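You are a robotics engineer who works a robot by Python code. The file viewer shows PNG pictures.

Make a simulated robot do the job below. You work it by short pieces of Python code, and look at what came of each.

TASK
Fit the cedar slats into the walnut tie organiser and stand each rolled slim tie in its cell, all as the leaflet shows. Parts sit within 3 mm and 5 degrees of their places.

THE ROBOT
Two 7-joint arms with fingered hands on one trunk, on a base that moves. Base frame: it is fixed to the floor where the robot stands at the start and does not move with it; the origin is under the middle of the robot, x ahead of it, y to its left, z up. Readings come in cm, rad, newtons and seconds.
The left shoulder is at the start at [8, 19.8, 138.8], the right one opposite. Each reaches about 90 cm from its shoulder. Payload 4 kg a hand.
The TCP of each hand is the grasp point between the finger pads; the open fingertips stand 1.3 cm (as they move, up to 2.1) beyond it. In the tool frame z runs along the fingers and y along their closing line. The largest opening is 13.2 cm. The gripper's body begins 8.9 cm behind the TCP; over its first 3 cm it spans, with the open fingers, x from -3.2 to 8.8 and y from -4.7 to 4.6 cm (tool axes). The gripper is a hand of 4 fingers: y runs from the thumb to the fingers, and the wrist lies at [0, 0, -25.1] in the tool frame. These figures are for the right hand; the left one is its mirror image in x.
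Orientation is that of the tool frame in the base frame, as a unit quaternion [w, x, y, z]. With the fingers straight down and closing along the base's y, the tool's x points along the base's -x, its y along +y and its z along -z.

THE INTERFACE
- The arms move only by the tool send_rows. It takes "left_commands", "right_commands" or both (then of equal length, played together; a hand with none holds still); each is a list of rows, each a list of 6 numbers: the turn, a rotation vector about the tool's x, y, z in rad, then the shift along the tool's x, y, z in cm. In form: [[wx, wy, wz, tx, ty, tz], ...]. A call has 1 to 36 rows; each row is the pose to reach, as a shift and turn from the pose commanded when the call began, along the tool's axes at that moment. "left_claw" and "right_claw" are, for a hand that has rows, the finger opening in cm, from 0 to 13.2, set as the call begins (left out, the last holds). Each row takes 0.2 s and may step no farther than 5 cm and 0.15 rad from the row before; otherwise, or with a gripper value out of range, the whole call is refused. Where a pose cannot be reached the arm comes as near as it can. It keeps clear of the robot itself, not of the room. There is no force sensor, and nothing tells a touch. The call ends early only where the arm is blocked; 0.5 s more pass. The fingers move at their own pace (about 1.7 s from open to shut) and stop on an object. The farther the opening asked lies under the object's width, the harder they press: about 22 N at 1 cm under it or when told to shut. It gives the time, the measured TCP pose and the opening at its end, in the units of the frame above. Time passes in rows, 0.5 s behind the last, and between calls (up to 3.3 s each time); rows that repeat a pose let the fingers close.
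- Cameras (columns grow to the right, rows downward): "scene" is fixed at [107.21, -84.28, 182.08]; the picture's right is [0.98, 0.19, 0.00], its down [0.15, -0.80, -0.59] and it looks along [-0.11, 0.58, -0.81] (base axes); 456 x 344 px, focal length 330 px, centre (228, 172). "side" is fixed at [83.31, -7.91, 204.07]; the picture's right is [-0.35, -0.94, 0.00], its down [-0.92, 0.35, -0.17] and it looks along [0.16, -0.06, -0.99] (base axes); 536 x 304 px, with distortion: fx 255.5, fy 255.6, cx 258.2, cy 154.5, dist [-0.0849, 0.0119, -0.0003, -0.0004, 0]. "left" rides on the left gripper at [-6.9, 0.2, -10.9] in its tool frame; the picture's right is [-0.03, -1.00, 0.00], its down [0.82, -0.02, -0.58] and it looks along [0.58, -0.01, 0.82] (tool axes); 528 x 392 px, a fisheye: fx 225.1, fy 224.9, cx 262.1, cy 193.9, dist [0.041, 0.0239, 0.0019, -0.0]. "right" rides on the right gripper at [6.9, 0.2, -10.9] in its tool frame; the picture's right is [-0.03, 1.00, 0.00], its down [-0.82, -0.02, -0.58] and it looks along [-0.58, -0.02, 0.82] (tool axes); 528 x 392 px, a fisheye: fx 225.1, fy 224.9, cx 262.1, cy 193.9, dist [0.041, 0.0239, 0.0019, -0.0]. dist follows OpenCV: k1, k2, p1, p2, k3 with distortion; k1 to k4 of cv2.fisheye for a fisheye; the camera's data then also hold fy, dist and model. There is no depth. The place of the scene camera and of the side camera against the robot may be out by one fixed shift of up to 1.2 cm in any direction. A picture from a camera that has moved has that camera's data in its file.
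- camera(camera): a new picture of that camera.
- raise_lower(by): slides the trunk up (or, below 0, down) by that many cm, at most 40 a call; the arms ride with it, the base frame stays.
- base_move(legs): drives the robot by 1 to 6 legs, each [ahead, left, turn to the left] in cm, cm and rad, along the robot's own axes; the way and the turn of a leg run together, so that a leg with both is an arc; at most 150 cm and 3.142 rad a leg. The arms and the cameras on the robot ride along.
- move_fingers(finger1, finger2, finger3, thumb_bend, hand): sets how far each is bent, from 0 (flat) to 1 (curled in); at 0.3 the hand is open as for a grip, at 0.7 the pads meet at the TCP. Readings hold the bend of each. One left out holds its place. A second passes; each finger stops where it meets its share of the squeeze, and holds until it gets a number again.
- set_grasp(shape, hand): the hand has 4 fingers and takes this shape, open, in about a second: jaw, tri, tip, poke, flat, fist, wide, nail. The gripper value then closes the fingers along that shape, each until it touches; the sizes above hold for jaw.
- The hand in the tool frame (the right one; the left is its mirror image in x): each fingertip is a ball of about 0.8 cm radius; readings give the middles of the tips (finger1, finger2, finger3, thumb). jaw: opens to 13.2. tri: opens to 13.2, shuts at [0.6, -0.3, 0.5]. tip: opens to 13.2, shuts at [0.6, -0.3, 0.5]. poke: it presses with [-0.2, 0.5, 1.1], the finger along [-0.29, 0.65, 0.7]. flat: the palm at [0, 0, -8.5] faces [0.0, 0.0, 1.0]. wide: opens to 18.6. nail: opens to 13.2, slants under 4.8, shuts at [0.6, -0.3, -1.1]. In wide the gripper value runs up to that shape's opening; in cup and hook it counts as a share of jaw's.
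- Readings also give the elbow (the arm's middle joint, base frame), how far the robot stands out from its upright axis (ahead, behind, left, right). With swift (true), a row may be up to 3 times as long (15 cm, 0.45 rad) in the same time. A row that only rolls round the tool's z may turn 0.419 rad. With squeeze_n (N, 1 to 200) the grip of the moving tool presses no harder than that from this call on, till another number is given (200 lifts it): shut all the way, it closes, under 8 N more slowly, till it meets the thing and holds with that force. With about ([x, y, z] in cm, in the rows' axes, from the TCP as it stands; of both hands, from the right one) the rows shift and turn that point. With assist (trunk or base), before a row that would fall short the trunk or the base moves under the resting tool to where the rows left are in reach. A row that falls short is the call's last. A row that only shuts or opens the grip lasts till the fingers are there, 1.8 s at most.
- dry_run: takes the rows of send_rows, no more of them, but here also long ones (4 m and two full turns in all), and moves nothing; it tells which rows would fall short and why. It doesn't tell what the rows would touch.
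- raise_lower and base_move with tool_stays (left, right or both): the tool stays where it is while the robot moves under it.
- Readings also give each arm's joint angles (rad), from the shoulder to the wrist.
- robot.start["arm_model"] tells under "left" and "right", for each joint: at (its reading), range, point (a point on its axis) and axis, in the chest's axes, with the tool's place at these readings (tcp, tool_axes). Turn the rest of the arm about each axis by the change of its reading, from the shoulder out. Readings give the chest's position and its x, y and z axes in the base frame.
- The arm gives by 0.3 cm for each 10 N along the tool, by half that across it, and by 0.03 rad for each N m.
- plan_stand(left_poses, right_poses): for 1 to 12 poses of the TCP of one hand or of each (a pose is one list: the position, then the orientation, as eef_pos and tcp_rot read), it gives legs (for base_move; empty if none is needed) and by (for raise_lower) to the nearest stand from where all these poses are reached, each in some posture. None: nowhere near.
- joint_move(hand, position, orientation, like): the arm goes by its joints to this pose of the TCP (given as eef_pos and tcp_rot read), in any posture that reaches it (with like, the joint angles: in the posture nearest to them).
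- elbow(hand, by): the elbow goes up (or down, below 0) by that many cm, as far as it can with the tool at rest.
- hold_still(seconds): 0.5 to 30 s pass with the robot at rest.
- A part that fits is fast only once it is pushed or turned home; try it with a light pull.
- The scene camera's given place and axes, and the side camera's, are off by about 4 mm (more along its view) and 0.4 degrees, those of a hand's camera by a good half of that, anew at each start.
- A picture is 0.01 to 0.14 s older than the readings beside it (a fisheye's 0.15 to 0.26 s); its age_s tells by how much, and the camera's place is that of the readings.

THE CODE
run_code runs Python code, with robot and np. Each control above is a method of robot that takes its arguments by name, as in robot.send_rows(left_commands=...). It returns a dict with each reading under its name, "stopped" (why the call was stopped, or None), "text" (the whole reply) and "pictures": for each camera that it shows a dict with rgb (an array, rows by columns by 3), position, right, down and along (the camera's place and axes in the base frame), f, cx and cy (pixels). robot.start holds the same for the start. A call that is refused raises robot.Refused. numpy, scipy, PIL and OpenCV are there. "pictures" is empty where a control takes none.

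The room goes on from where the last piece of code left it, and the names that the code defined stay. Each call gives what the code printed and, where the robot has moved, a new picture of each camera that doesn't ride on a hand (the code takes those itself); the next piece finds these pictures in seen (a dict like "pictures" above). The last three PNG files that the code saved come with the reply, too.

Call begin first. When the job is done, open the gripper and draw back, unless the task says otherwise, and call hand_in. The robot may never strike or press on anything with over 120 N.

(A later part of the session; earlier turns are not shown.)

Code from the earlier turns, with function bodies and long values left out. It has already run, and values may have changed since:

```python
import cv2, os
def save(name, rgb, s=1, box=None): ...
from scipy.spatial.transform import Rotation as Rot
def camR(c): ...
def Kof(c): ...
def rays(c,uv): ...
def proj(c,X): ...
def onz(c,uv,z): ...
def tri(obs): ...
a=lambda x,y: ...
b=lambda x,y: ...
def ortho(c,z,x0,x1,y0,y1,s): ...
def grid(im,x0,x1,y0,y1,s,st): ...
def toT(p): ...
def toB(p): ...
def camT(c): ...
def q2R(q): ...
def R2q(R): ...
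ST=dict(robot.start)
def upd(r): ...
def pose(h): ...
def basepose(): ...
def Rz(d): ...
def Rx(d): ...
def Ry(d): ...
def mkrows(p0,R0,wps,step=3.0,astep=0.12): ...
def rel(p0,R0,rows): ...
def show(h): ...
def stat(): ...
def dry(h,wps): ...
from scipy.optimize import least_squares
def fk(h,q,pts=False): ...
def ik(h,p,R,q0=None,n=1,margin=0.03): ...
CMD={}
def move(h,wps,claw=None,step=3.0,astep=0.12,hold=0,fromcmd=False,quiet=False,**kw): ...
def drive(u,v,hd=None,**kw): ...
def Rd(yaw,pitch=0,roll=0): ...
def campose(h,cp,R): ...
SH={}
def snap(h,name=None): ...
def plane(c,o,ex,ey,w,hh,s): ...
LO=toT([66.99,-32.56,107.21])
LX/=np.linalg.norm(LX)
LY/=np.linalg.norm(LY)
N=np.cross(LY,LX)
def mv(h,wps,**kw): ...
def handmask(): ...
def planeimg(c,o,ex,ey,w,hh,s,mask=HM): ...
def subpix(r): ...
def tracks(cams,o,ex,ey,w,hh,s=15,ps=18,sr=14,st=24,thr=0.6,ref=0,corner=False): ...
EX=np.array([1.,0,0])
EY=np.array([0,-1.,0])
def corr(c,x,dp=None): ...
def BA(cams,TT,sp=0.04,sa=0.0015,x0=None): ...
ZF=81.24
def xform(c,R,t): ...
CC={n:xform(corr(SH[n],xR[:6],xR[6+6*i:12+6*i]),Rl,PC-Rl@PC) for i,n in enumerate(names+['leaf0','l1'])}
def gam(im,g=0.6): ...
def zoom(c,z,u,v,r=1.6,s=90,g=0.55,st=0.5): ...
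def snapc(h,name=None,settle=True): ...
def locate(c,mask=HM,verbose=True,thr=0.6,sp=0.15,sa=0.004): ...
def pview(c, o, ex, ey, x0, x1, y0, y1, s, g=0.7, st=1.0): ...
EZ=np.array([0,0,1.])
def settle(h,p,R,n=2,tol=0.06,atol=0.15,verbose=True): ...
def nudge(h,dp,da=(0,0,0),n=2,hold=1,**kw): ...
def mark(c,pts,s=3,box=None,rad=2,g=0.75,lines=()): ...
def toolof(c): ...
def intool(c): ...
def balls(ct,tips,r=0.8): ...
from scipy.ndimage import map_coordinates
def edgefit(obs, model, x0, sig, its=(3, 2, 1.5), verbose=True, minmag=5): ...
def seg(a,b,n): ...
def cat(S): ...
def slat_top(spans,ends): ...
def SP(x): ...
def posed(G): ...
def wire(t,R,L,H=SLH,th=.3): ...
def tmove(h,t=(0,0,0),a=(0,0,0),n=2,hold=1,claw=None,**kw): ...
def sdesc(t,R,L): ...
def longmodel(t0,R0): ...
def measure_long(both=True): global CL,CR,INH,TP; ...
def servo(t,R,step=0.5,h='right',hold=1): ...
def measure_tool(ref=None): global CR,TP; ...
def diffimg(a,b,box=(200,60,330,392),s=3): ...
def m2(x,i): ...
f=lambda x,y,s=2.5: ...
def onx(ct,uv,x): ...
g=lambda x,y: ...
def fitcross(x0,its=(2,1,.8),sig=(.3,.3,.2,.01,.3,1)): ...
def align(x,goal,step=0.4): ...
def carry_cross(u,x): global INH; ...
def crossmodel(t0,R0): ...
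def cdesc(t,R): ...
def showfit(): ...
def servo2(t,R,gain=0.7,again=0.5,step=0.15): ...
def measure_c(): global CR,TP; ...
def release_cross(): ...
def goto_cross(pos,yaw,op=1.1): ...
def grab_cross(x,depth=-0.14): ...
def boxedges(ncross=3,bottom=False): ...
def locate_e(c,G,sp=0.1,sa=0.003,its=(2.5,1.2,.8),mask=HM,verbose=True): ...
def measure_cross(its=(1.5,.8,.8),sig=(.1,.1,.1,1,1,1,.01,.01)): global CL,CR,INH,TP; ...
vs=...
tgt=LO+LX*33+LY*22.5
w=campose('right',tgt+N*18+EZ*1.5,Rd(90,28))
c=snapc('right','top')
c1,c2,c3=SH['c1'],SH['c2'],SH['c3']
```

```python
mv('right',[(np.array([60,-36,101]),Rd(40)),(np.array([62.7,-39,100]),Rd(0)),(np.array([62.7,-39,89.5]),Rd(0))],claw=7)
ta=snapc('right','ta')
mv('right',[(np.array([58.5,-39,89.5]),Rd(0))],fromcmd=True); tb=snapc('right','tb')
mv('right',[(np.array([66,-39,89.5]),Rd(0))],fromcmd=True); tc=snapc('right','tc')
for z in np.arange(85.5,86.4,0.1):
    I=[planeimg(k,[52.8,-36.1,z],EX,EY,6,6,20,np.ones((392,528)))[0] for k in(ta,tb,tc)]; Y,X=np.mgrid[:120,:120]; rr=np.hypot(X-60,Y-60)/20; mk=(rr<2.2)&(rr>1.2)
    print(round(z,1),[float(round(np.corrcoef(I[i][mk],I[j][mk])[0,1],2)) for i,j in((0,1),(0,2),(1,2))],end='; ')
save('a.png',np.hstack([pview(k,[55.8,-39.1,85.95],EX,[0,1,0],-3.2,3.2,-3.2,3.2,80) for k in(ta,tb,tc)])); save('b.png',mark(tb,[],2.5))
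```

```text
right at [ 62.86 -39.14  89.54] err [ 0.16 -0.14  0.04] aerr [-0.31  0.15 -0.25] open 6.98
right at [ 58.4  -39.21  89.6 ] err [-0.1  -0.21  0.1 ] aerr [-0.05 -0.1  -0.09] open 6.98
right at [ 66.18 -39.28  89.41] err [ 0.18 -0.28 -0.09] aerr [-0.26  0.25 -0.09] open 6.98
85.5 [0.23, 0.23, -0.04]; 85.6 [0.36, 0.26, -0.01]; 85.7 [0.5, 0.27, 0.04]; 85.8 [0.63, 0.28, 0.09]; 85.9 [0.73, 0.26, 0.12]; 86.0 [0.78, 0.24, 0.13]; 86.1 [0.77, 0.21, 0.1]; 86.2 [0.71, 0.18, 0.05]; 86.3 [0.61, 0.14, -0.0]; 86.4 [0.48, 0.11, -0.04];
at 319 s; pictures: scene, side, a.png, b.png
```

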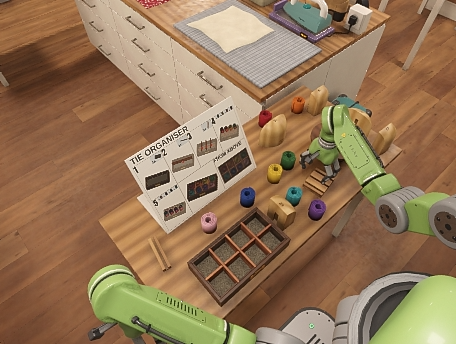

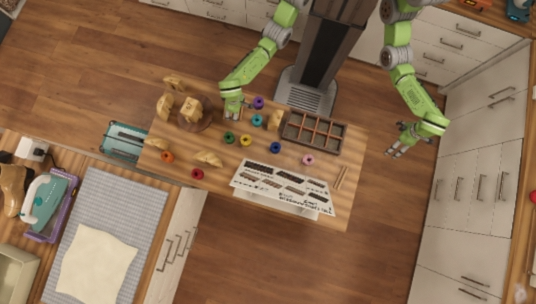

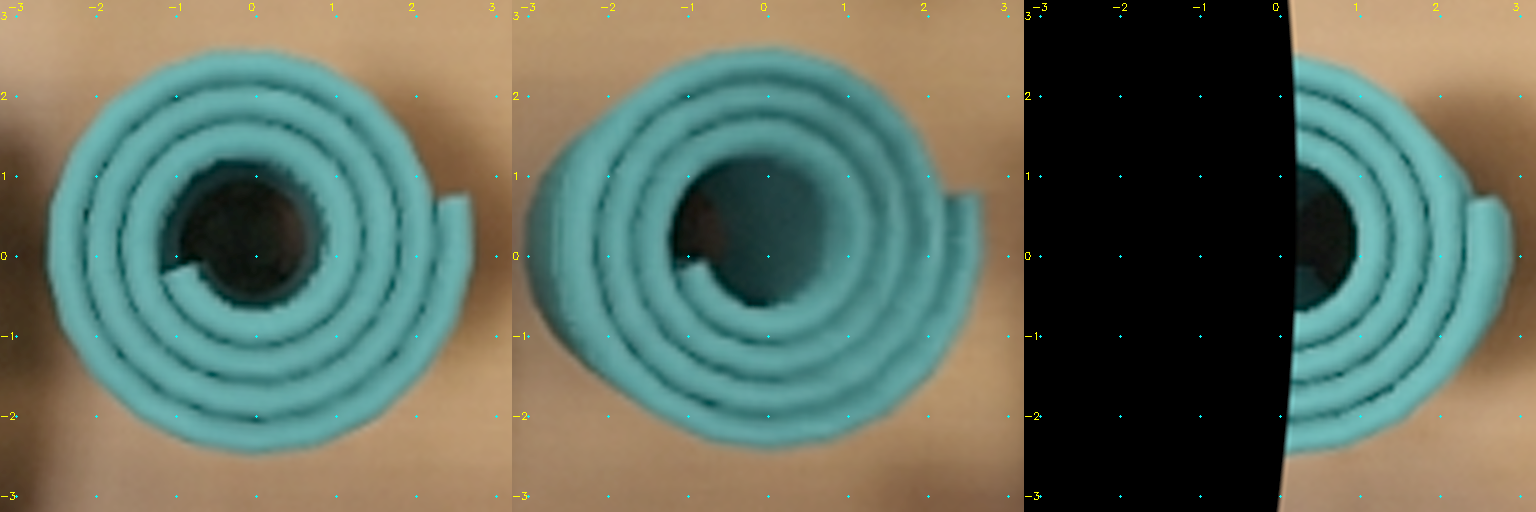

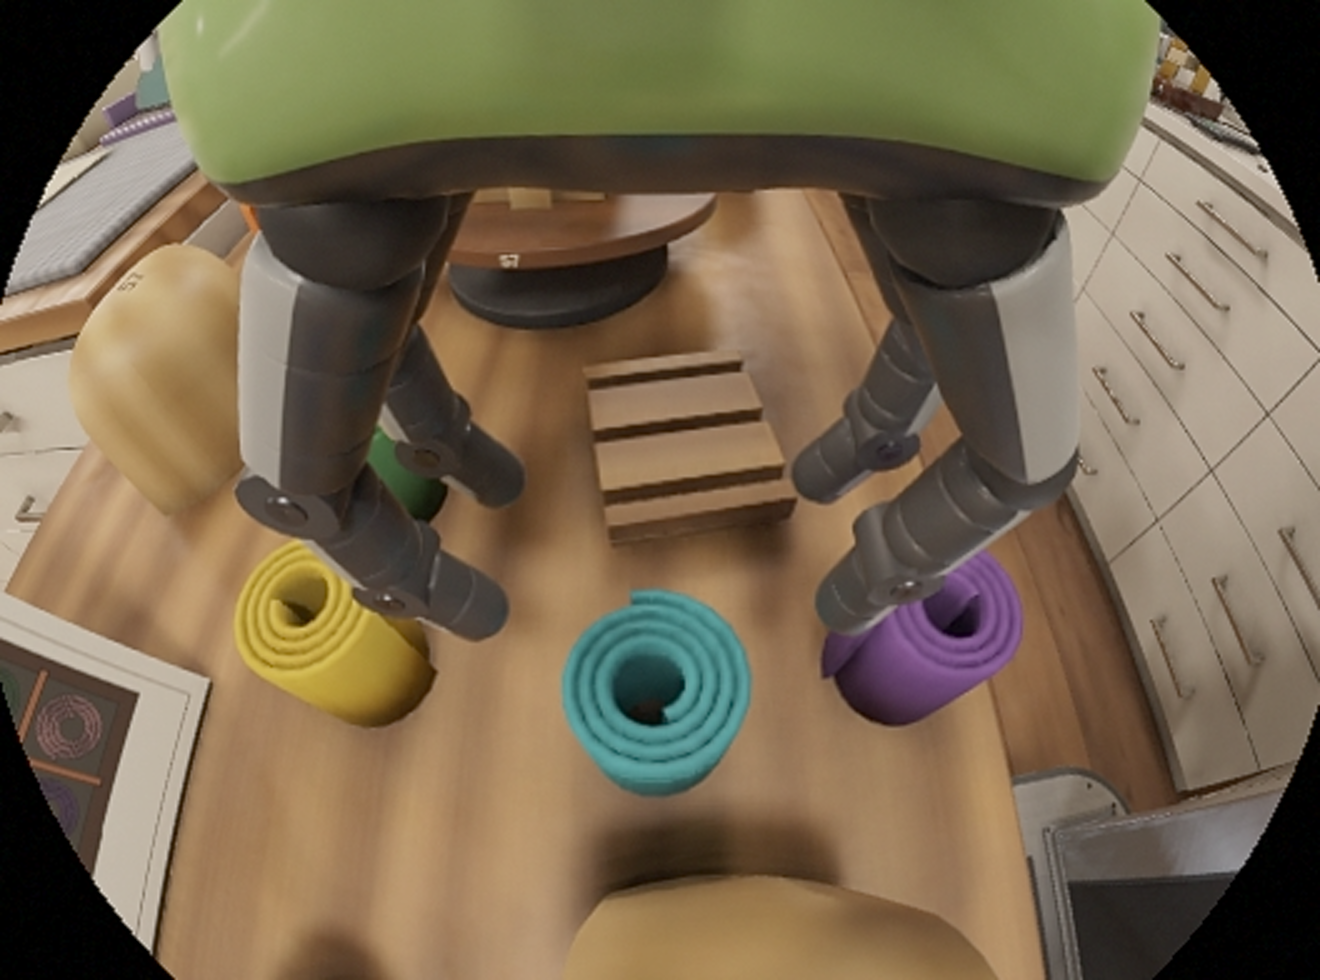

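```python
from scipy.optimize import minimize
ZT=86.0
def samp(img,uv,order=1): return map_coordinates(img,[uv[:,1],uv[:,0]],order=order,mode='nearest')
def gray(c): return np.asarray(c['rgb']).astype(np.float32).max(2)
g=gray(ta); ph=np.linspace(-2.45*2*np.pi,-0.05,600)
def groove(x,ph=ph): r=x[2]+x[3]*ph/(2*np.pi); a_=ph+np.radians(13); return np.c_[55.8+x[0]+r*np.cos(a_),-39.1+x[1]+r*np.sin(a_),np.full(len(ph),ZT)]
gb=cv2.GaussianBlur(g,(0,0),0.8)-cv2.GaussianBlur(g,(0,0),3)
s=minimize(lambda x:samp(gb,proj(ta,groove(x)),3).mean(),[-0.05,0.15,2.33,0.44],method='Nelder-Mead',options=dict(xatol=1e-4,initial_simplex=np.array([-0.05,0.15,2.33,0.44])+np.vstack([np.zeros(4),np.eye(4)*0.04]))); print(s.x,s.fun)
TC=np.array([55.8+s.x[0],-39.1+s.x[1],ZT]); print(TC)
save('a.png',pview(ta,TC,Rz(13)[:,0],Rz(13)[:,1],-3,3,-3,3,130,st=.5))
# leaflet: stack the eight rolls about their cell middles
im=plane(SH['top'],LO+LX*25+LY*17.5,LX,LY,16,10.5,90).astype(np.float32)
cx=[322,607,892.5,1178.5]; cy=[482,766.5]; st_=0
for y_ in cy:
    for x_ in cx:
        p_=cv2.getRectSubPix(im,(280,280),(x_,y_)); lab=cv2.cvtColor(p_/255,cv2.COLOR_RGB2LAB); bg=np.median(lab[25:40,25:40].reshape(-1,3),0); dd=np.linalg.norm((lab-bg)*[.7,1,1],axis=2); st_=st_+dd/np.percentile(dd,80)
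st_=cv2.resize(np.clip(st_/8*220,0,255).astype(np.uint8),None,fx=3,fy=3,interpolation=cv2.INTER_CUBIC); st_=cv2.cvtColor(st_,cv2.COLOR_GRAY2RGB)
for a_ in(160,165,170,175,180): cv2.line(st_,(int(420+250*np.cos(np.radians(a_))),int(420-250*np.sin(np.radians(a_)))),(int(420+420*np.cos(np.radians(a_))),int(420-420*np.sin(np.radians(a_)))),(0,255,0),1)
k=42.1*3; pp=np.linspace(-3.5*2*np.pi,0,500)
for r_ in(s.x[2]+.44+s.x[3]*pp[-143:]/2/np.pi,):
    cv2.polylines(st_,[np.c_[420+k*r_*np.cos(pp[-143:]+np.radians(171)),420-k*r_*np.sin(pp[-143:]+np.radians(171))].astype(np.int32)],False,(255,0,0),1)
save('b.png',st_)
```

```text
[-0.07  0.2   2.34  0.45] -25.33392333984375
[ 55.73 -38.9   86.  ]
at 319 s; pictures: a.png, b.png
```

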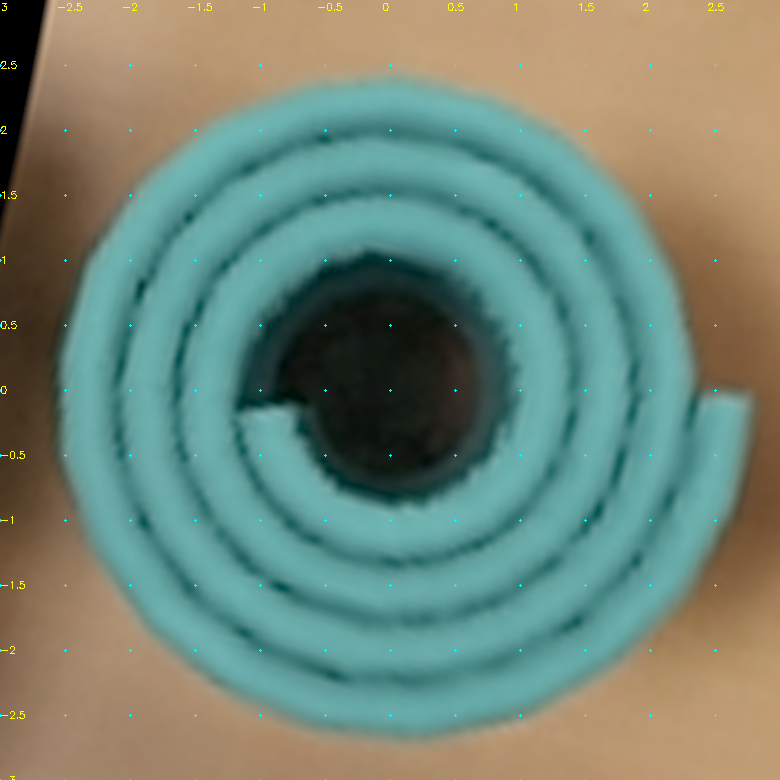

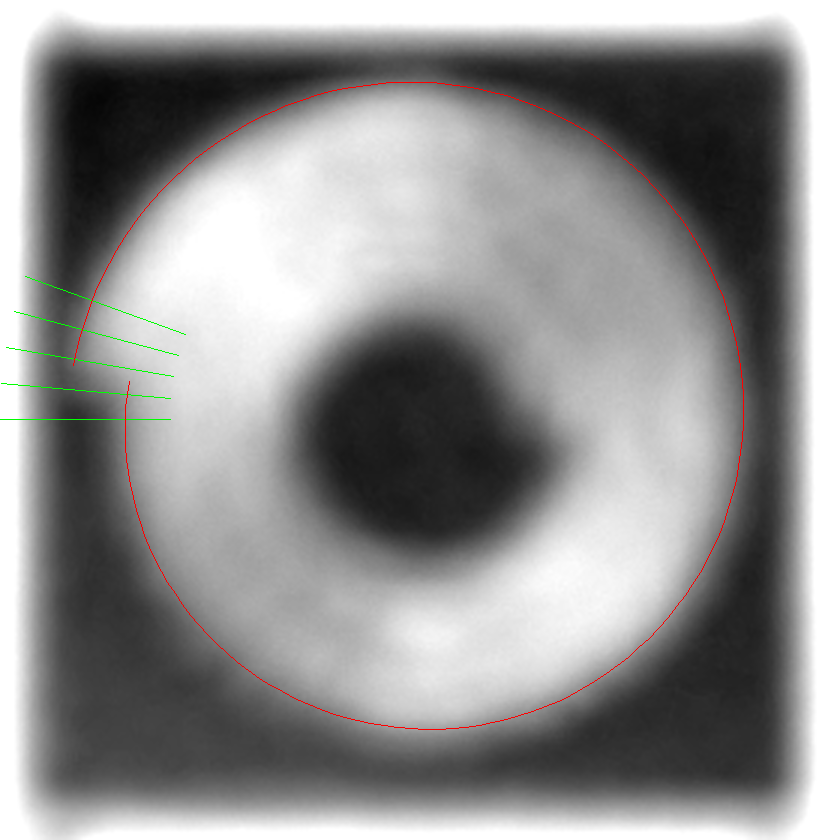

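```python
def tieortho(c,ctr,ex,ey,r=3.6,s=20):
    return plane(c,np.asarray(ctr)-r*np.asarray(ex)+r*np.asarray(ey),np.asarray(ex),-np.asarray(ey),2*r,2*r,s)
def bp(im,s=20):
    v=np.log(im.astype(np.float32).max(2)+8); d=cv2.GaussianBlur(v,(0,0),s*0.05)-cv2.GaussianBlur(v,(0,0),s*0.2); return np.clip(d,-.08,.08)
def tiefit(c,ctr,th0=None,ex=(1,0,0),ey=(0,1,0),sr=0.8,verbose=True):
    ex=np.asarray(ex,float); ey=np.asarray(ey,float); ctr=np.asarray(ctr,float); s=20; r=3.0+sr
    im=tieortho(c,ctr,ex,ey,r,s); I=bp(im)
    if th0 is None: ths=np.arange(0,360,6)
    else: ths=th0+np.arange(-12,13,6)
    best=[]
    for th in ths:
        T=bp(tieortho(ta,TC,Rz(13-th)[:,0],Rz(13-th)[:,1],2.8,s)); Y,X=np.mgrid[:T.shape[0],:T.shape[1]]; rr=np.hypot(X-56,Y-56)/s; an=np.mod(np.degrees(np.arctan2(56-Y,X-56))-th,360)
        mk=((rr<2.2+0.45*an/360)&(rr>0.85+0.45*np.mod(an-187,360)/360)).astype(np.float32)
        q=subpix(cv2.matchTemplate(I,T,cv2.TM_CCORR_NORMED,mask=mk))
        if q: best.append((q[2],th,q[0],q[1]))
    sc,th,px,py=max(best); ctr=ctr+ex*((px+56)/s-r)+ey*(r-(py+56)/s)
    lab=cv2.cvtColor(np.asarray(c['rgb']).astype(np.float32)/255,cv2.COLOR_RGB2LAB); ends=[]
    w=45 if th0 is None else 20
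    for a0,rs in((-0.7,(2.5,2.58,2.66)),(188,(.85,.93,1.0))):
        an=np.radians(th+a0+np.arange(-w,w,.5)); pr=0
        for r_ in rs:
            uv=proj(c,ctr+r_*(np.cos(an)[:,None]*ex+np.sin(an)[:,None]*ey)); pr=pr+np.stack([samp(lab[...,k],uv,3) for k in range(3)],1)/3
        k=5 if a0<0 else 12; gg=np.linalg.norm(pr[2*k:]-pr[:-2*k],axis=1); gg=np.convolve(gg,np.ones(5)/5,'same'); ends.append((np.degrees(an[k:-k][gg.argmax()])-a0,gg.max()))
    if verbose: print('  tie',ctr,'ncc %.2f'%sc,'th',th,'tail %.1f (%.0f) inner %.1f (%.0f)'%(ends[0]+ends[1]))
    return ctr,ends[0][0],sc
def tieshow(c,ctr,th,ex=(1,0,0),ey=(0,1,0),s=60):
    im=gam(tieortho(c,ctr,ex,ey,3.4,s),.7).copy(); o=3.4*s; pp=np.linspace(-2*np.pi,0,90); r_=2.78+.45*pp/2/np.pi; a_=pp+np.radians(th-.7)
    for u,v in zip(o+s*r_*np.cos(a_),o-s*r_*np.sin(a_)): cv2.circle(im,(int(round(u)),int(round(v))),1,(255,255,255),-1)
    for aa,r0,r1 in((th-.7,2.33,3.1),(th+188,.6,1.15)):
        aa=np.radians(aa); cv2.line(im,(int(o+s*r0*np.cos(aa)),int(o-s*r0*np.sin(aa))),(int(o+s*r1*np.cos(aa)),int(o-s*r1*np.sin(aa))),(255,255,255),1)
    cv2.circle(im,(int(o),int(o)),2,(255,255,255),-1); return im[:int(6.8*s),:int(6.8*s)]
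TIE={}; ims=[]
for nm,c,p0 in(('teal',c2,(55.7,-38.9)),('purple',c2,(57.6,-48)),('yellow',c3,(58,-28)),('green',c2,(66.1,-27.2)),('blue',c2,(43,-28)),('pink',CC['k2'],(26.5,-27))):
    print(nm,end=''); ctr,th,sc=tiefit(c,np.r_[p0,ZT],sr=1.5); TIE[nm]=(ctr,th); ims.append(tieshow(c,ctr,th))
save('a.png',np.vstack([np.hstack(ims[:3]),np.hstack(ims[3:])]))
```

```text
teal  tie [ 55.77 -39.12  86.  ] ncc 0.91 th 12 tail 13.0 (43) inner 13.0 (51)
purple  tie [ 57.58 -48.19  86.  ] ncc 0.90 th 96 tail 96.5 (18) inner 94.0 (29)
yellow  tie [ 57.93 -27.87  86.  ] ncc 0.91 th 264 tail 267.0 (21) inner 264.0 (34)
green  tie [ 66.13 -27.    86.  ] ncc 0.68 th 300 tail 302.5 (19) inner 306.0 (16)
blue  tie [ 43.19 -28.76  86.  ] ncc 0.79 th 36 tail 37.0 (36) inner 36.0 (24)
pink  tie [ 26.6  -27.56  86.  ] ncc 0.89 th 42 tail 46.0 (40) inner 42.0 (36)
at 319 s; pictures: a.png
```

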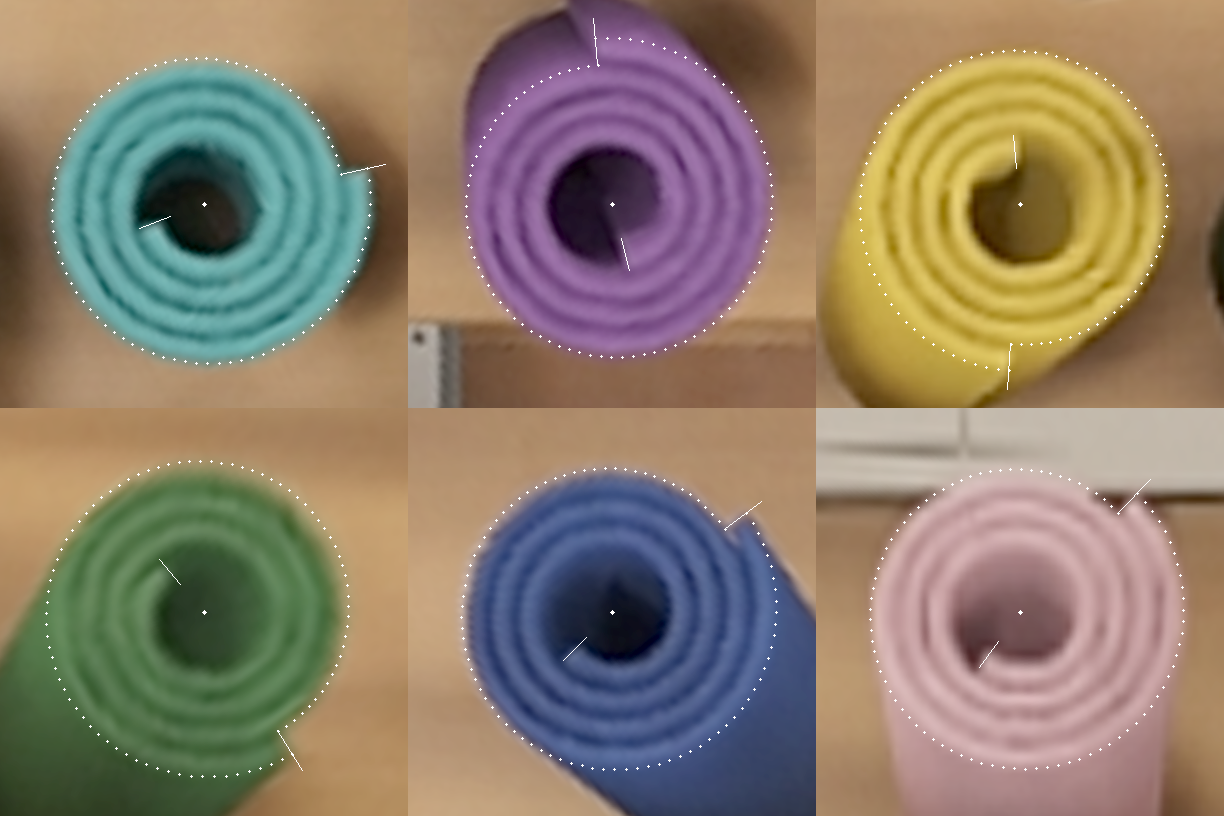

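```python
TAIL=172.
def tietool(c,z,th0=None,xy=(0,0),sr=0.8,verbose=True):
    # tie in the tool frame, seen from above: axes ex=-x_tool, ey=+y_tool, so angles are world angles less the yaw
    return tiefit(intool(c),np.array([xy[0],xy[1],z]),th0,ex=(-1,0,0),ey=(0,1,0),sr=sr,verbose=verbose)
def ttshow(c,ctr,th): return tieshow(intool(c),ctr,th,(-1,0,0),(0,1,0))
def yawof(R): return np.degrees(np.arctan2(-R[1,0],-R[0,0]))
def spiral3(ctr,th,z):
    pp=np.linspace(-2*np.pi,0,90); r_=2.78+.45*pp/2/np.pi; a_=pp+np.radians(th-.7); return np.c_[ctr[0]+r_*np.cos(a_),ctr[1]+r_*np.sin(a_),np.full(90,z)]
def yawpath(p0,y0,p1,y1):
    n=max(1,int(np.ceil(abs(y1-y0)/60))); return [(np.asarray(p0)+(np.asarray(p1)-np.asarray(p0))*i/n,Rd(y0+(y1-y0)*i/n)) for i in range(1,n+1)]
YAW=0.
def travel(p1,y1,z=100.5,claw=None,step=3,astep=.12,**kw):
    global YAW
    p=(CMD['right'] if 'right' in CMD else pose('right'))[0]; a_=np.r_[p[:2],z]; b_=np.r_[p1[:2],z]
    mv('right',[(a_,Rd(YAW))]+yawpath(a_,YAW,b_,y1)+[(np.asarray(p1,float),Rd(y1))],claw=claw,fromcmd=True,step=step,astep=astep,**kw); YAW=y1
def hover(nm,place_yaw,z=100.5):
    ctr,th=TIE[nm]; yw=place_yaw+th-TAIL
    while yw>265: yw-=360
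    while yw<-75: yw+=360
    print('pick yaw',yw); travel(np.r_[ctr[:2],89.5],yw,z=z,claw=5.2)
    c=snapc('right'); pt,Rt=toolof(c); t,a_,sc=tietool(c,pt[2]-ZT,TAIL-place_yaw); print('open',ST['right_opening'],'world',pt+Rt@t,a_+yawof(Rt))
    return c,t,a_
c,t,a_=hover('green',0)
pt,Rt=toolof(c); W=pt+Rt@t
save('a.png',mark(c,np.vstack([spiral3(W,a_+yawof(Rt),z) for z in(ZT,80.7)]),3,rad=1)); save('b.png',ttshow(c,t,a_),1.5)
```

```text
pick yaw 130.5
right at [ 65.84 -27.03  89.42] err [-0.29 -0.03 -0.08] aerr [-0.38  0.28  0.06] open 5.17
  tie [ 0.05 -0.32  3.41] ncc 0.76 th 172.0 tail 172.5 (19) inner 174.5 (23)
open 5.17 world [ 66.33 -26.94  86.  ] 303.1554585468782
at 325 s; pictures: scene, side, a.png, b.png
```

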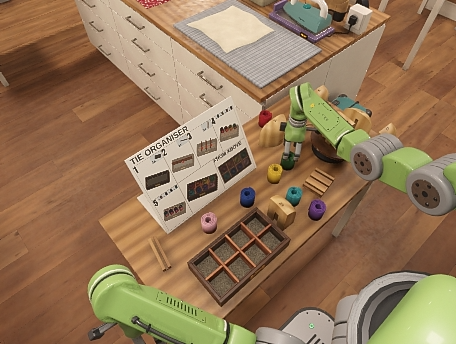

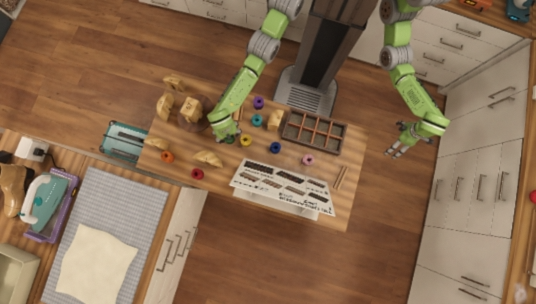

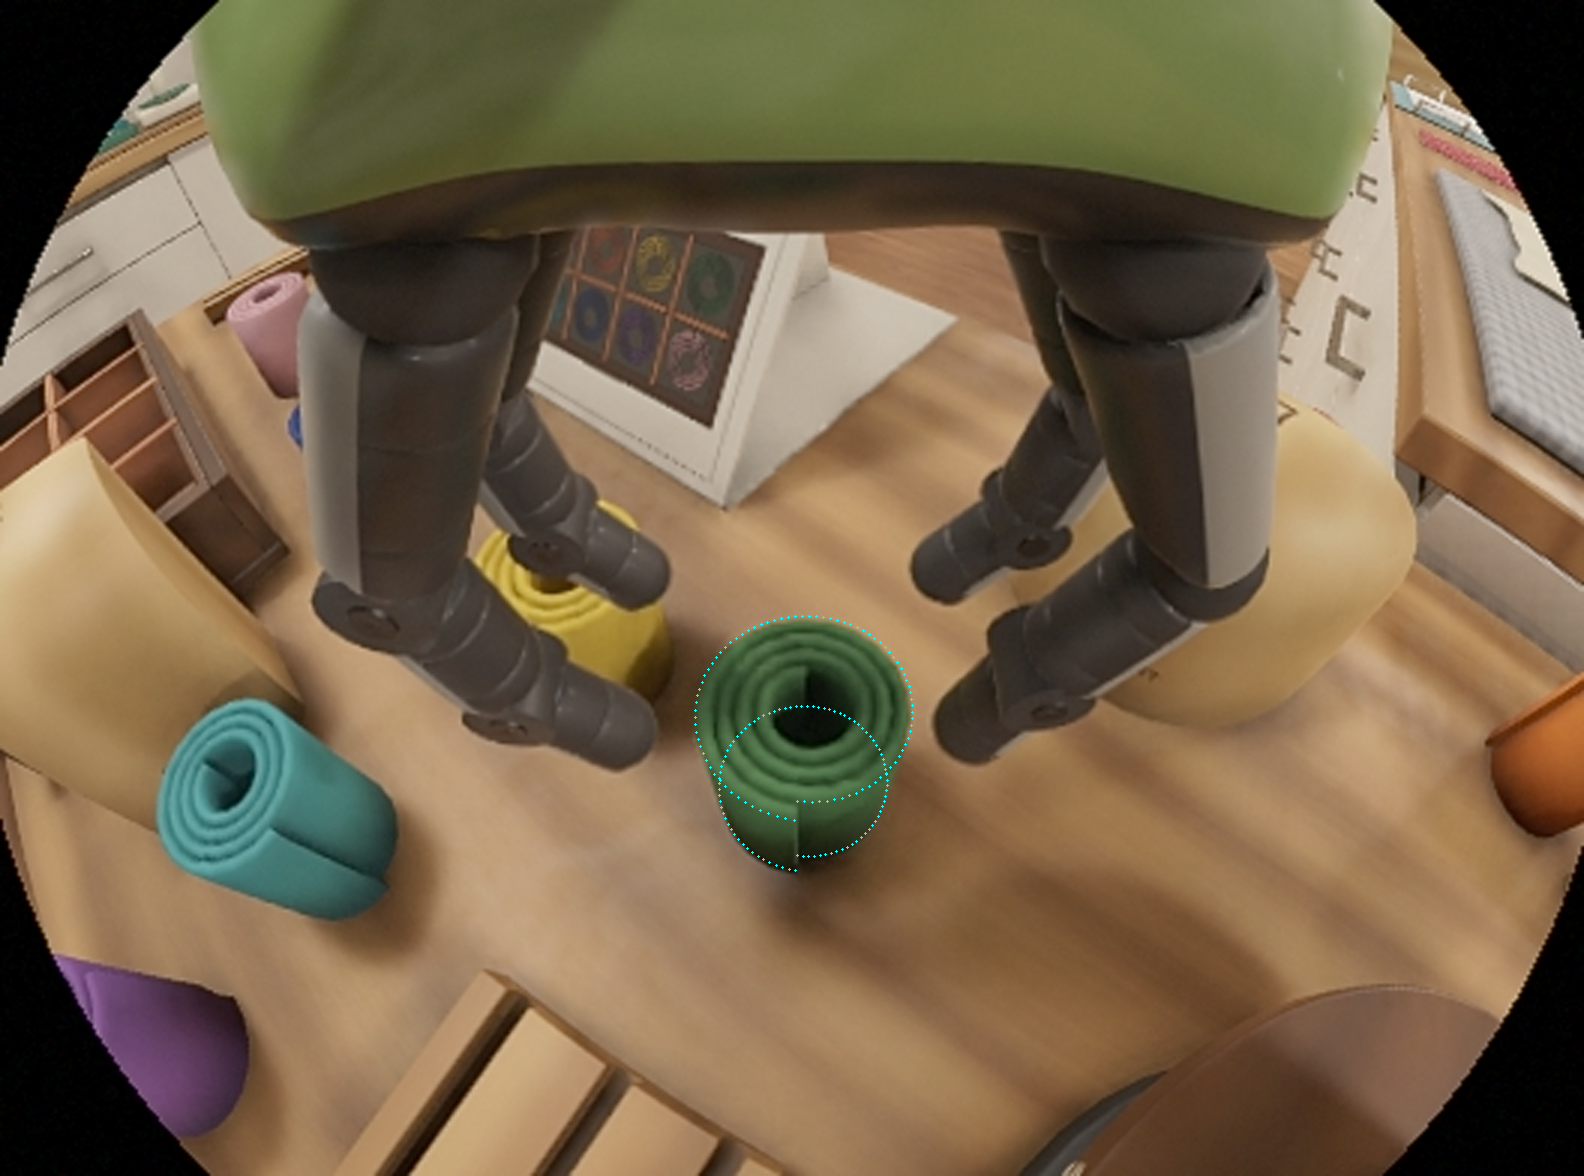

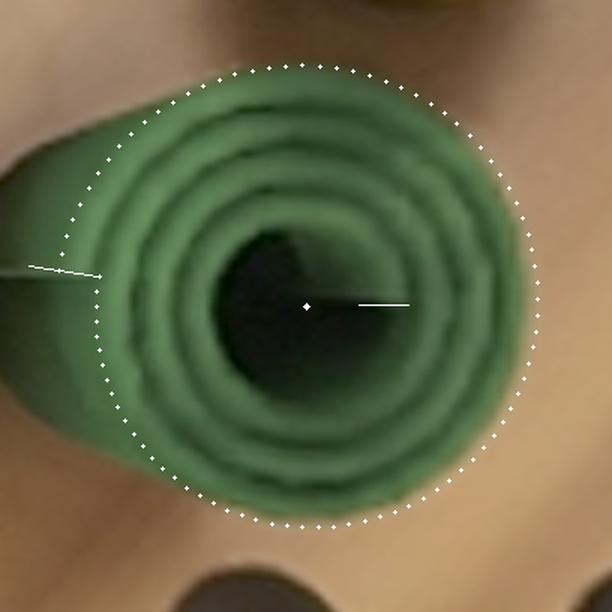

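```python
SH['gr']=c
for nm,vs in(('green',('c1','c2','c3','gr')),('teal',('c1','c2','c3','ta','tb','gr')),('yellow',('c1','c2','c3','tb')),('purple',('c1','c2'))):
    ctr,th=TIE[nm]; ob=[]; best=[]
    for v in vs:
        k=SH[v]; sc=[]; zs=np.arange(85.0,86.9,0.15)
        for z in zs:
            g0=onz(k,proj(k,ctr),z)[0]; r_=tiefit(k,g0,th,sr=0.6,verbose=False); sc.append(r_)
        i=int(np.argmax([q[2] for q in sc])); best.append((v,round(float(zs[i]),2),round(float(sc[i][2]),2))); ob.append((k,proj(k,sc[i][0])[0]))
    X,e=tri(ob); print(nm,X,np.round(e,2),best)
```

```text
green [ 66.23 -26.81  85.8 ] [0.07 0.05 0.09 0.06] [('c1', 85.9, 0.64), ('c2', 86.05, 0.68), ('c3', 85.6, 0.71), ('gr', 86.05, 0.78)]
teal [ 55.77 -39.01  85.88] [0.07 0.1  0.04 0.11 0.15 0.17] [('c1', 86.05, 0.89), ('c2', 86.05, 0.96), ('c3', 86.05, 0.94), ('ta', 86.05, 0.98), ('tb', 85.9, 0.91), ('gr', 85.9, 0.95)]
yellow [ 57.93 -27.87  85.9 ] [0.06 0.11 0.04 0.13] [('c1', 86.05, 0.82), ('c2', 86.05, 0.91), ('c3', 86.05, 0.94), ('tb', 85.75, 0.74)]
purple [ 57.58 -48.14  86.1 ] [0.02 0.02] [('c1', 85.9, 0.87), ('c2', 85.9, 0.92)]
at 325 s; pictures: none, as the robot has not moved
```

```python
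tmove('right',(-5.5,-0.3,-1),n=4); c=snapc('right','gr2'); tmove('right',(5.5,0,1),n=4)
ctr,th,sc=tiefit(c,np.array([66.2,-26.9,ZT]),303)
g=gray(c); gb=cv2.GaussianBlur(g,(0,0),0.8)-cv2.GaussianBlur(g,(0,0),3)
def groove2(x): r=x[2]+x[3]*ph/(2*np.pi); a_=ph+np.radians(303); return np.c_[ctr[0]+x[0]+r*np.cos(a_),ctr[1]+x[1]+r*np.sin(a_),np.full(len(ph),ZT)]
x0=np.array([0,0,2.33,0.44]); s=minimize(lambda x:samp(gb,proj(c,groove2(x)),3).mean(),x0,method='Nelder-Mead',options=dict(xatol=1e-4,initial_simplex=x0+np.vstack([np.zeros(4),np.eye(4)*0.04]))); print(s.x,s.fun)
save('a.png',np.hstack([tieshow(c,ctr,th,s=100),tieshow(ta,TC,13,s=100)]))
```

```text
tie [ 66.18 -26.88  86.  ] ncc 0.86 th 303 tail 304.5 (32) inner 304.5 (29)
[-0.    0.    2.35  0.46] -17.91923713684082
at 329 s; pictures: scene, side, a.png
```

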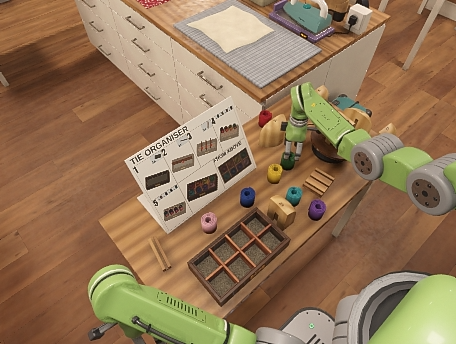

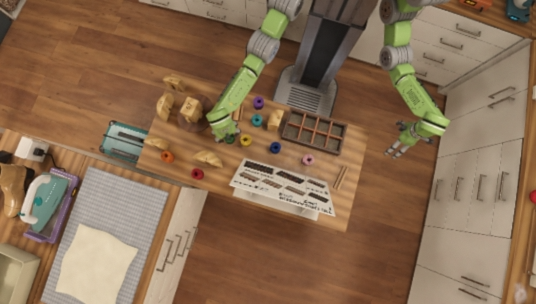

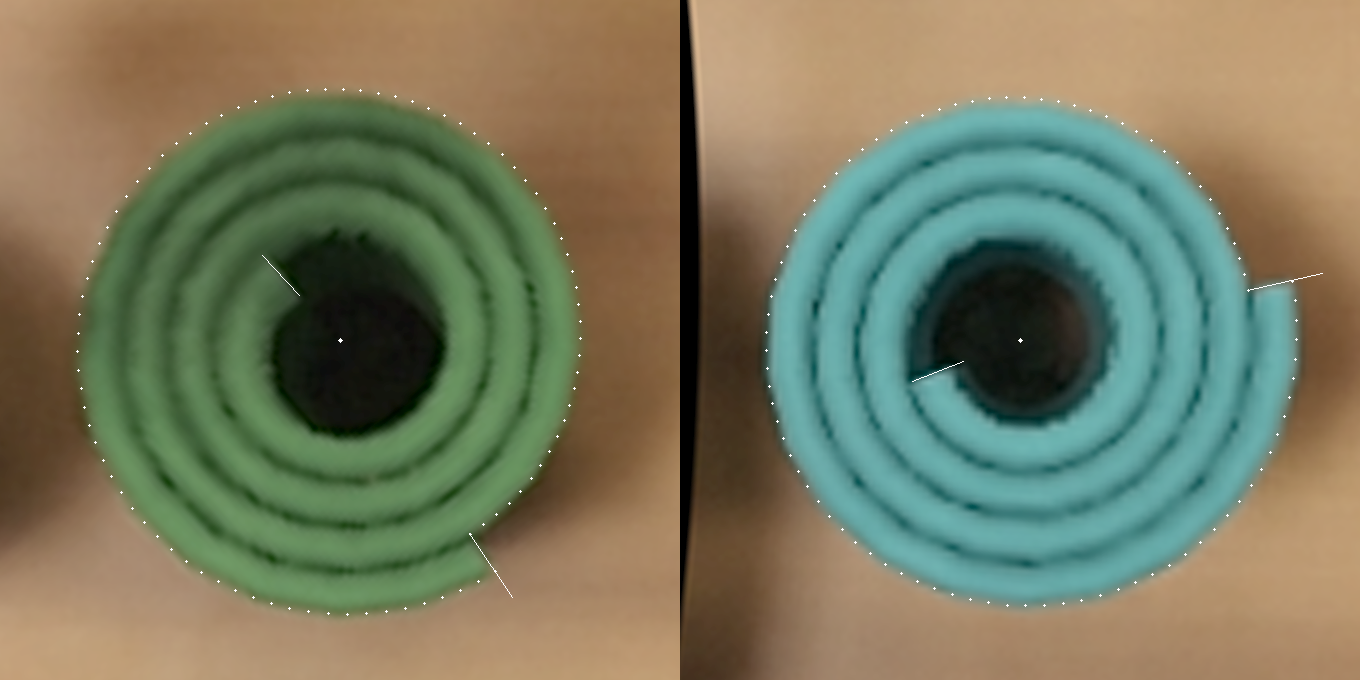

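```python
ZG=86.1
def grab_tie(place_yaw,sq=8):
    c=snapc('right'); pt,Rt=toolof(c); z=.5*(pt[2]+pose('right')[0][2]); t,a_,sc=tietool(c,z-ZT,TAIL-place_yaw)
    tmove('right',(t[0],t[1],z-(ZG+1.5)),(0,0,0),n=4)
    c=snapc('right'); pt,Rt=toolof(c); z=.5*(pt[2]+pose('right')[0][2]); t,a_,sc=tietool(c,z-ZT,TAIL-place_yaw)
    tmove('right',(t[0]*.8,t[1]*.8,z-ZG),n=5)
    c0=snapc('right'); pt,Rt=toolof(c0); z=.5*(pt[2]+pose('right')[0][2]); print('z',pt[2],pose('right')[0][2])
    if abs(z-ZG)>0.1:
        tmove('right',(0,0,(z-ZG)*.7),n=1); c0=snapc('right'); pt,Rt=toolof(c0); z=.3*(pt[2]+pose('right')[0][2])+.4*ZG; print('z',pt[2],pose('right')[0][2])
    t,a_,sc=tietool(c0,z-ZT,TAIL-place_yaw)
    tmove('right',n=1,hold=5,claw=0,squeeze_n=sq); c1=snapc('right'); print(ST['right_opening'],ST['right_fingertips']); t,a_,sc=tietool(c1,z-ZT,TAIL-place_yaw)
    tmove('right',(0,0,-1.0),n=4); upd(robot.hold_still(seconds=1)); c2=snapc('right'); print(ST['right_opening'],ST['right_fingertips']); t,a_,sc=tietool(c2,z-ZT,TAIL-place_yaw)
    ct=intool(c2); sp=lambda zz:spiral3([-t[0],t[1]],a_,zz)*[-1,1,1]
    save('a.png',np.hstack([mark(intool(k),np.vstack([sp(t[2]),sp(t[2]+5.3)]),3.2,(180,140,350,310),rad=1) for k in(c0,c1,c2)])); save('b.png',ttshow(c2,t,a_))
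    return t,a_,c2
t,a_,cin=grab_tie(0)
```

```text
tie [-0.2  -0.02  3.43] ncc 0.76 th 172.0 tail 173.5 (20) inner 175.0 (25)
  tie [0.02 0.01 1.56] ncc 0.72 th 172.0 tail 172.5 (17) inner 175.0 (23)
z 86.06468658999223 86.09999999999998
  tie [-0.02  0.04  0.08] ncc 0.74 th 184.0 tail 172.5 (15) inner 174.0 (17)
3.76 [[1.78, 2.64, 0.53], [-1.81, 2.82, 0.54], [-1.79, -2.78, 0.49], [1.85, -2.64, 0.52]]
  tie [-0.01  0.05  0.08] ncc 0.77 th 178.0 tail 172.5 (12) inner 174.5 (20)
3.76 [[1.78, 2.64, 0.53], [-1.81, 2.82, 0.54], [-1.79, -2.78, 0.49], [1.85, -2.64, 0.52]]
  tie [-0.01  0.05  0.08] ncc 0.77 th 178.0 tail 172.5 (13) inner 174.5 (22)
at 338 s; pictures: scene, side, a.png, b.png
```

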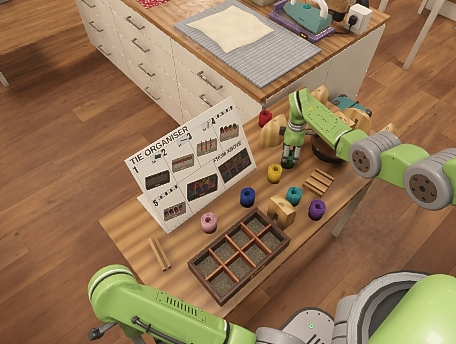

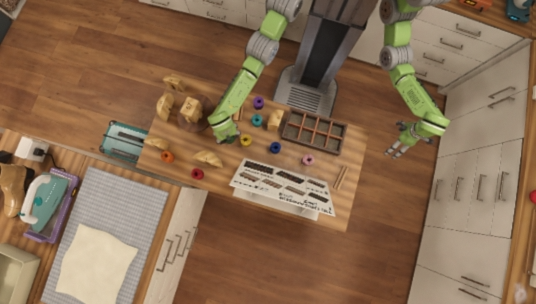

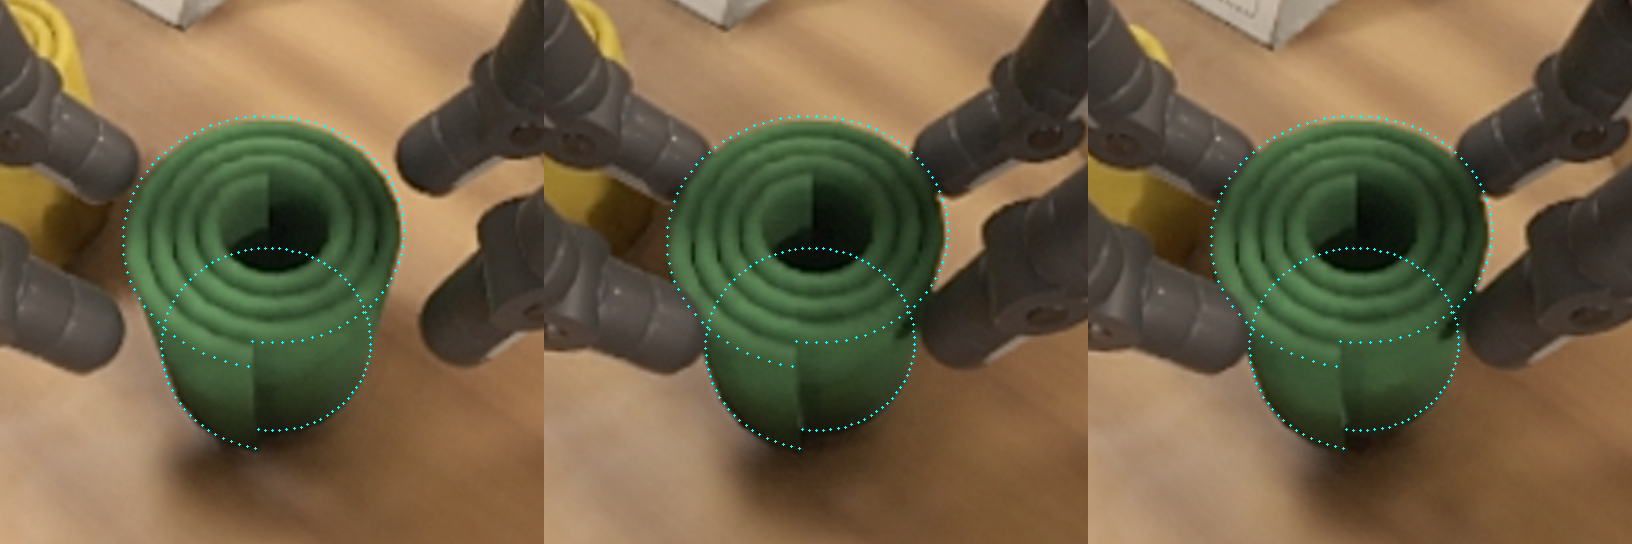

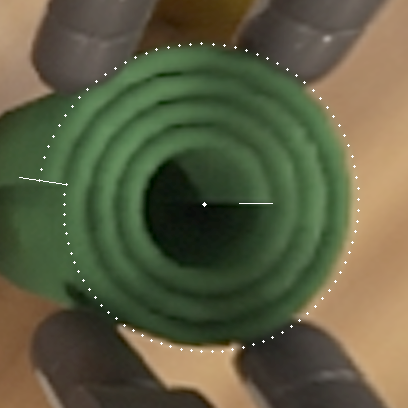

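```python
ZT=85.9
CELL={n:np.array([27.26+6.77*(i%4-1.5),-42.14+(3.385 if i<4 else -3.385)]) for i,n in enumerate('red orange yellow green teal blue purple pink'.split())}
def fingerctr():
    T=np.array(ST['right_fingertips'])[:,:2]; s=least_squares(lambda x:np.linalg.norm(T-x[:2],axis=1)-x[2],[0,0,3.3]); return s.x
GB=boxedges(3)
def where(inh):
    c=snapc('right'); out={}
    for k,cc in(('raw',c),('felt',locate(c,verbose=False,sp=.1,sa=.002)),('edge',locate_e(c,GB,sp=.1,sa=.002,verbose=False))):
        if k=='felt' and cc is c: continue
        pt,Rt=toolof(cc); out[k]=(pt+Rt@inh,pt,Rt,cc)
    p,R=pose('right'); out['tcp']=(p+R@inh,p,R,c)
    print('   '.join('%s %s'%(k,v[0]) for k,v in out.items()))
    wt=dict(raw=(1,1,1),tcp=(1,1,1),felt=(6,6,3),edge=(3,3,.3)); W=np.array([wt[k] for k in out],float); X=(np.array([v[0] for v in out.values()])*W).sum(0)/W.sum(0)
    Rt=Rot.from_matrix([out[k][2] for k in out if k!='edge']).mean().as_matrix()
    return X,Rt,out.get('felt',out['edge'])[3]
def tieservo(X,Rt,goal,Rg,gain=.8,step=.4):
    dp=(np.asarray(goal)-X)*[gain,gain,1]; da=np.degrees(Rot.from_matrix(Rt.T@Rg).as_rotvec())*.6
    return tmove('right',Rt.T@dp,da,n=max(2,int(np.ceil(np.linalg.norm(dp)/step))))
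ZSEAT=ZT+(ZF-80.68)   # groove plane of a roll that stands on the felt
def over_cell(nm,py,inh,a_,z=100.5):
    yw=py+np.clip(TAIL-(a_+py),-6,6); Rg=Rd(yw)
    travel(np.r_[CELL[nm],92.2]-Rg@(inh*[1,1,0]),yw,z=z,step=2,astep=.09)
    X,Rt,c=where(inh); tieservo(X,Rt,np.r_[CELL[nm],ZSEAT+4.9],Rg); X,Rt,c=where(inh); print('goal',CELL[nm],'now',X,'yaw',yawof(Rt))
    return X,Rt,c,Rg
print(fingerctr()); inh=np.array([-0.06,0.04,0.18]); a_=173
X,Rt,c,Rg=over_cell('green',0,inh,a_); tietool(c,inh[2],172)
save('a.png',mark(c,GB[0],2.5,rad=1))
```

```text
[-0.11  0.    3.27]
right at [ 37.43 -38.89  92.  ] err [ 0.07 -0.1  -0.2 ] aerr [-0.36  0.05 -0.22] open 3.78
raw [ 37.34 -38.94  91.95]   felt [ 37.39 -38.97  91.91]   edge [ 37.53 -39.04  91.88]   tcp [ 37.49 -38.79  91.82]
raw [ 37.39 -38.78  91.55]   felt [ 37.32 -38.8   91.5 ]   edge [ 37.33 -38.9   91.6 ]   tcp [ 37.38 -38.52  91.46]
goal [ 37.41 -38.76] now [ 37.33 -38.8   91.51] yaw -1.0511719665087391
  tie [-0.1   0.1   0.18] ncc 0.84 th 160 tail 174.0 (21) inner 171.0 (20)
at 349 s; pictures: scene, side, a.png
```

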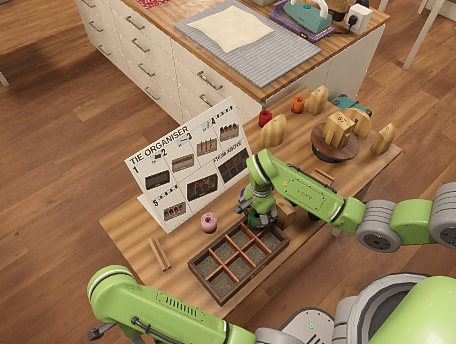

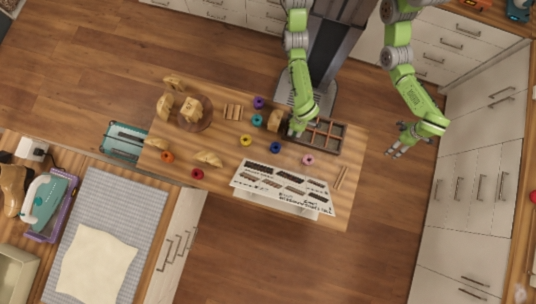

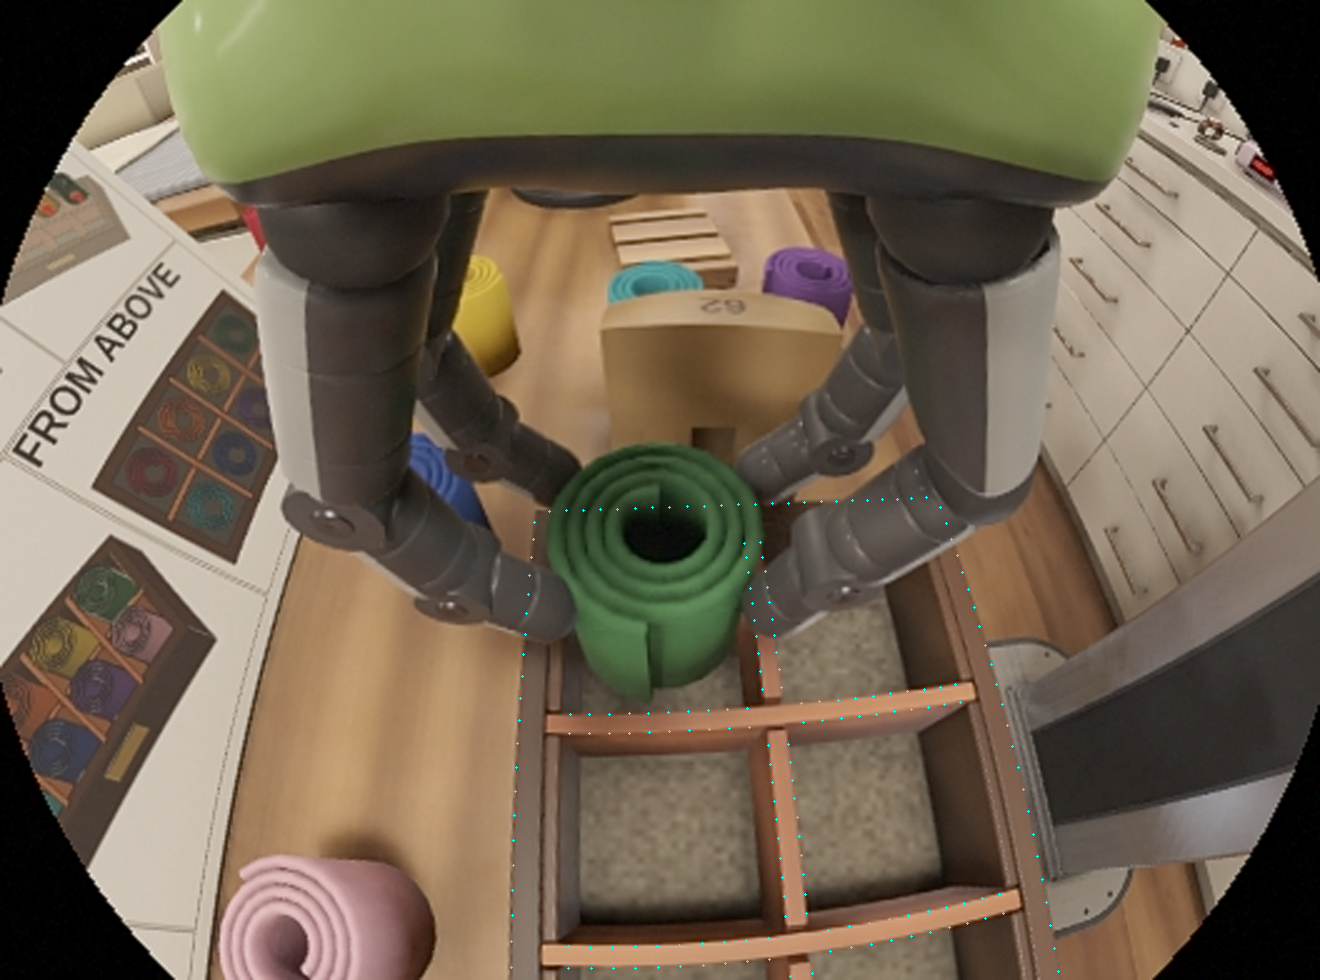

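```python
inh=np.array([-0.08,0.04,0.18])
def lower_tie(nm,inh,X,Rt,Rg,gap=0.18):
    for dz in (2.5,0.7,gap):
        tieservo(X,Rt,np.r_[CELL[nm],ZSEAT+dz],Rg,gain=.7); X,Rt,c=where(inh)
    for i in range(2):
        if np.abs(X-np.r_[CELL[nm],ZSEAT+gap]).max()>0.08: tieservo(X,Rt,np.r_[CELL[nm],X[2]+.7*(ZSEAT+gap-X[2])],Rg,gain=.6); X,Rt,c=where(inh)
    print('left to go',np.r_[CELL[nm],ZSEAT]-X,'yaw',yawof(Rt),ST['right_fingertips']); return X,Rt,c
X,Rt,c=lower_tie('green',inh,X,Rt,Rg); tietool(c,inh[2],172)
save('a.png',mark(c,[],4,(130,100,400,330)))
```

```text
raw [ 37.59 -38.86  88.96]   felt [ 37.5  -38.92  88.97]   edge [ 37.51 -38.97  88.95]   tcp [ 37.61 -38.7   89.04]
raw [ 37.37 -38.76  87.15]   felt [ 37.36 -38.75  87.15]   edge [ 37.38 -38.8   87.09]   tcp [ 37.35 -38.72  87.08]
raw [ 37.42 -38.62  86.94]   felt [ 37.36 -38.68  87.01]   edge [ 37.38 -38.7   86.96]   tcp [ 37.37 -38.56  87.06]
raw [ 37.39 -38.57  86.91]   felt [ 37.36 -38.67  86.96]   edge [ 37.37 -38.71  86.93]   tcp [ 37.38 -38.55  87.  ]
raw [ 37.3  -38.53  86.81]   felt [ 37.34 -38.66  86.92]   edge [ 37.35 -38.67  86.87]   tcp [ 37.37 -38.41  86.85]
left to go [ 0.07 -0.13 -0.42] yaw -1.0157857241068078 [[1.84, 2.47, 0.39], [-1.8, 2.73, 0.46], [-1.8, -2.71, 0.38], [1.86, -2.56, 0.4]]
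  tie [-0.21  0.06  0.18] ncc 0.88 th 160 tail 173.0 (17) inner 170.0 (13)
at 357 s; pictures: scene, side, a.png
```

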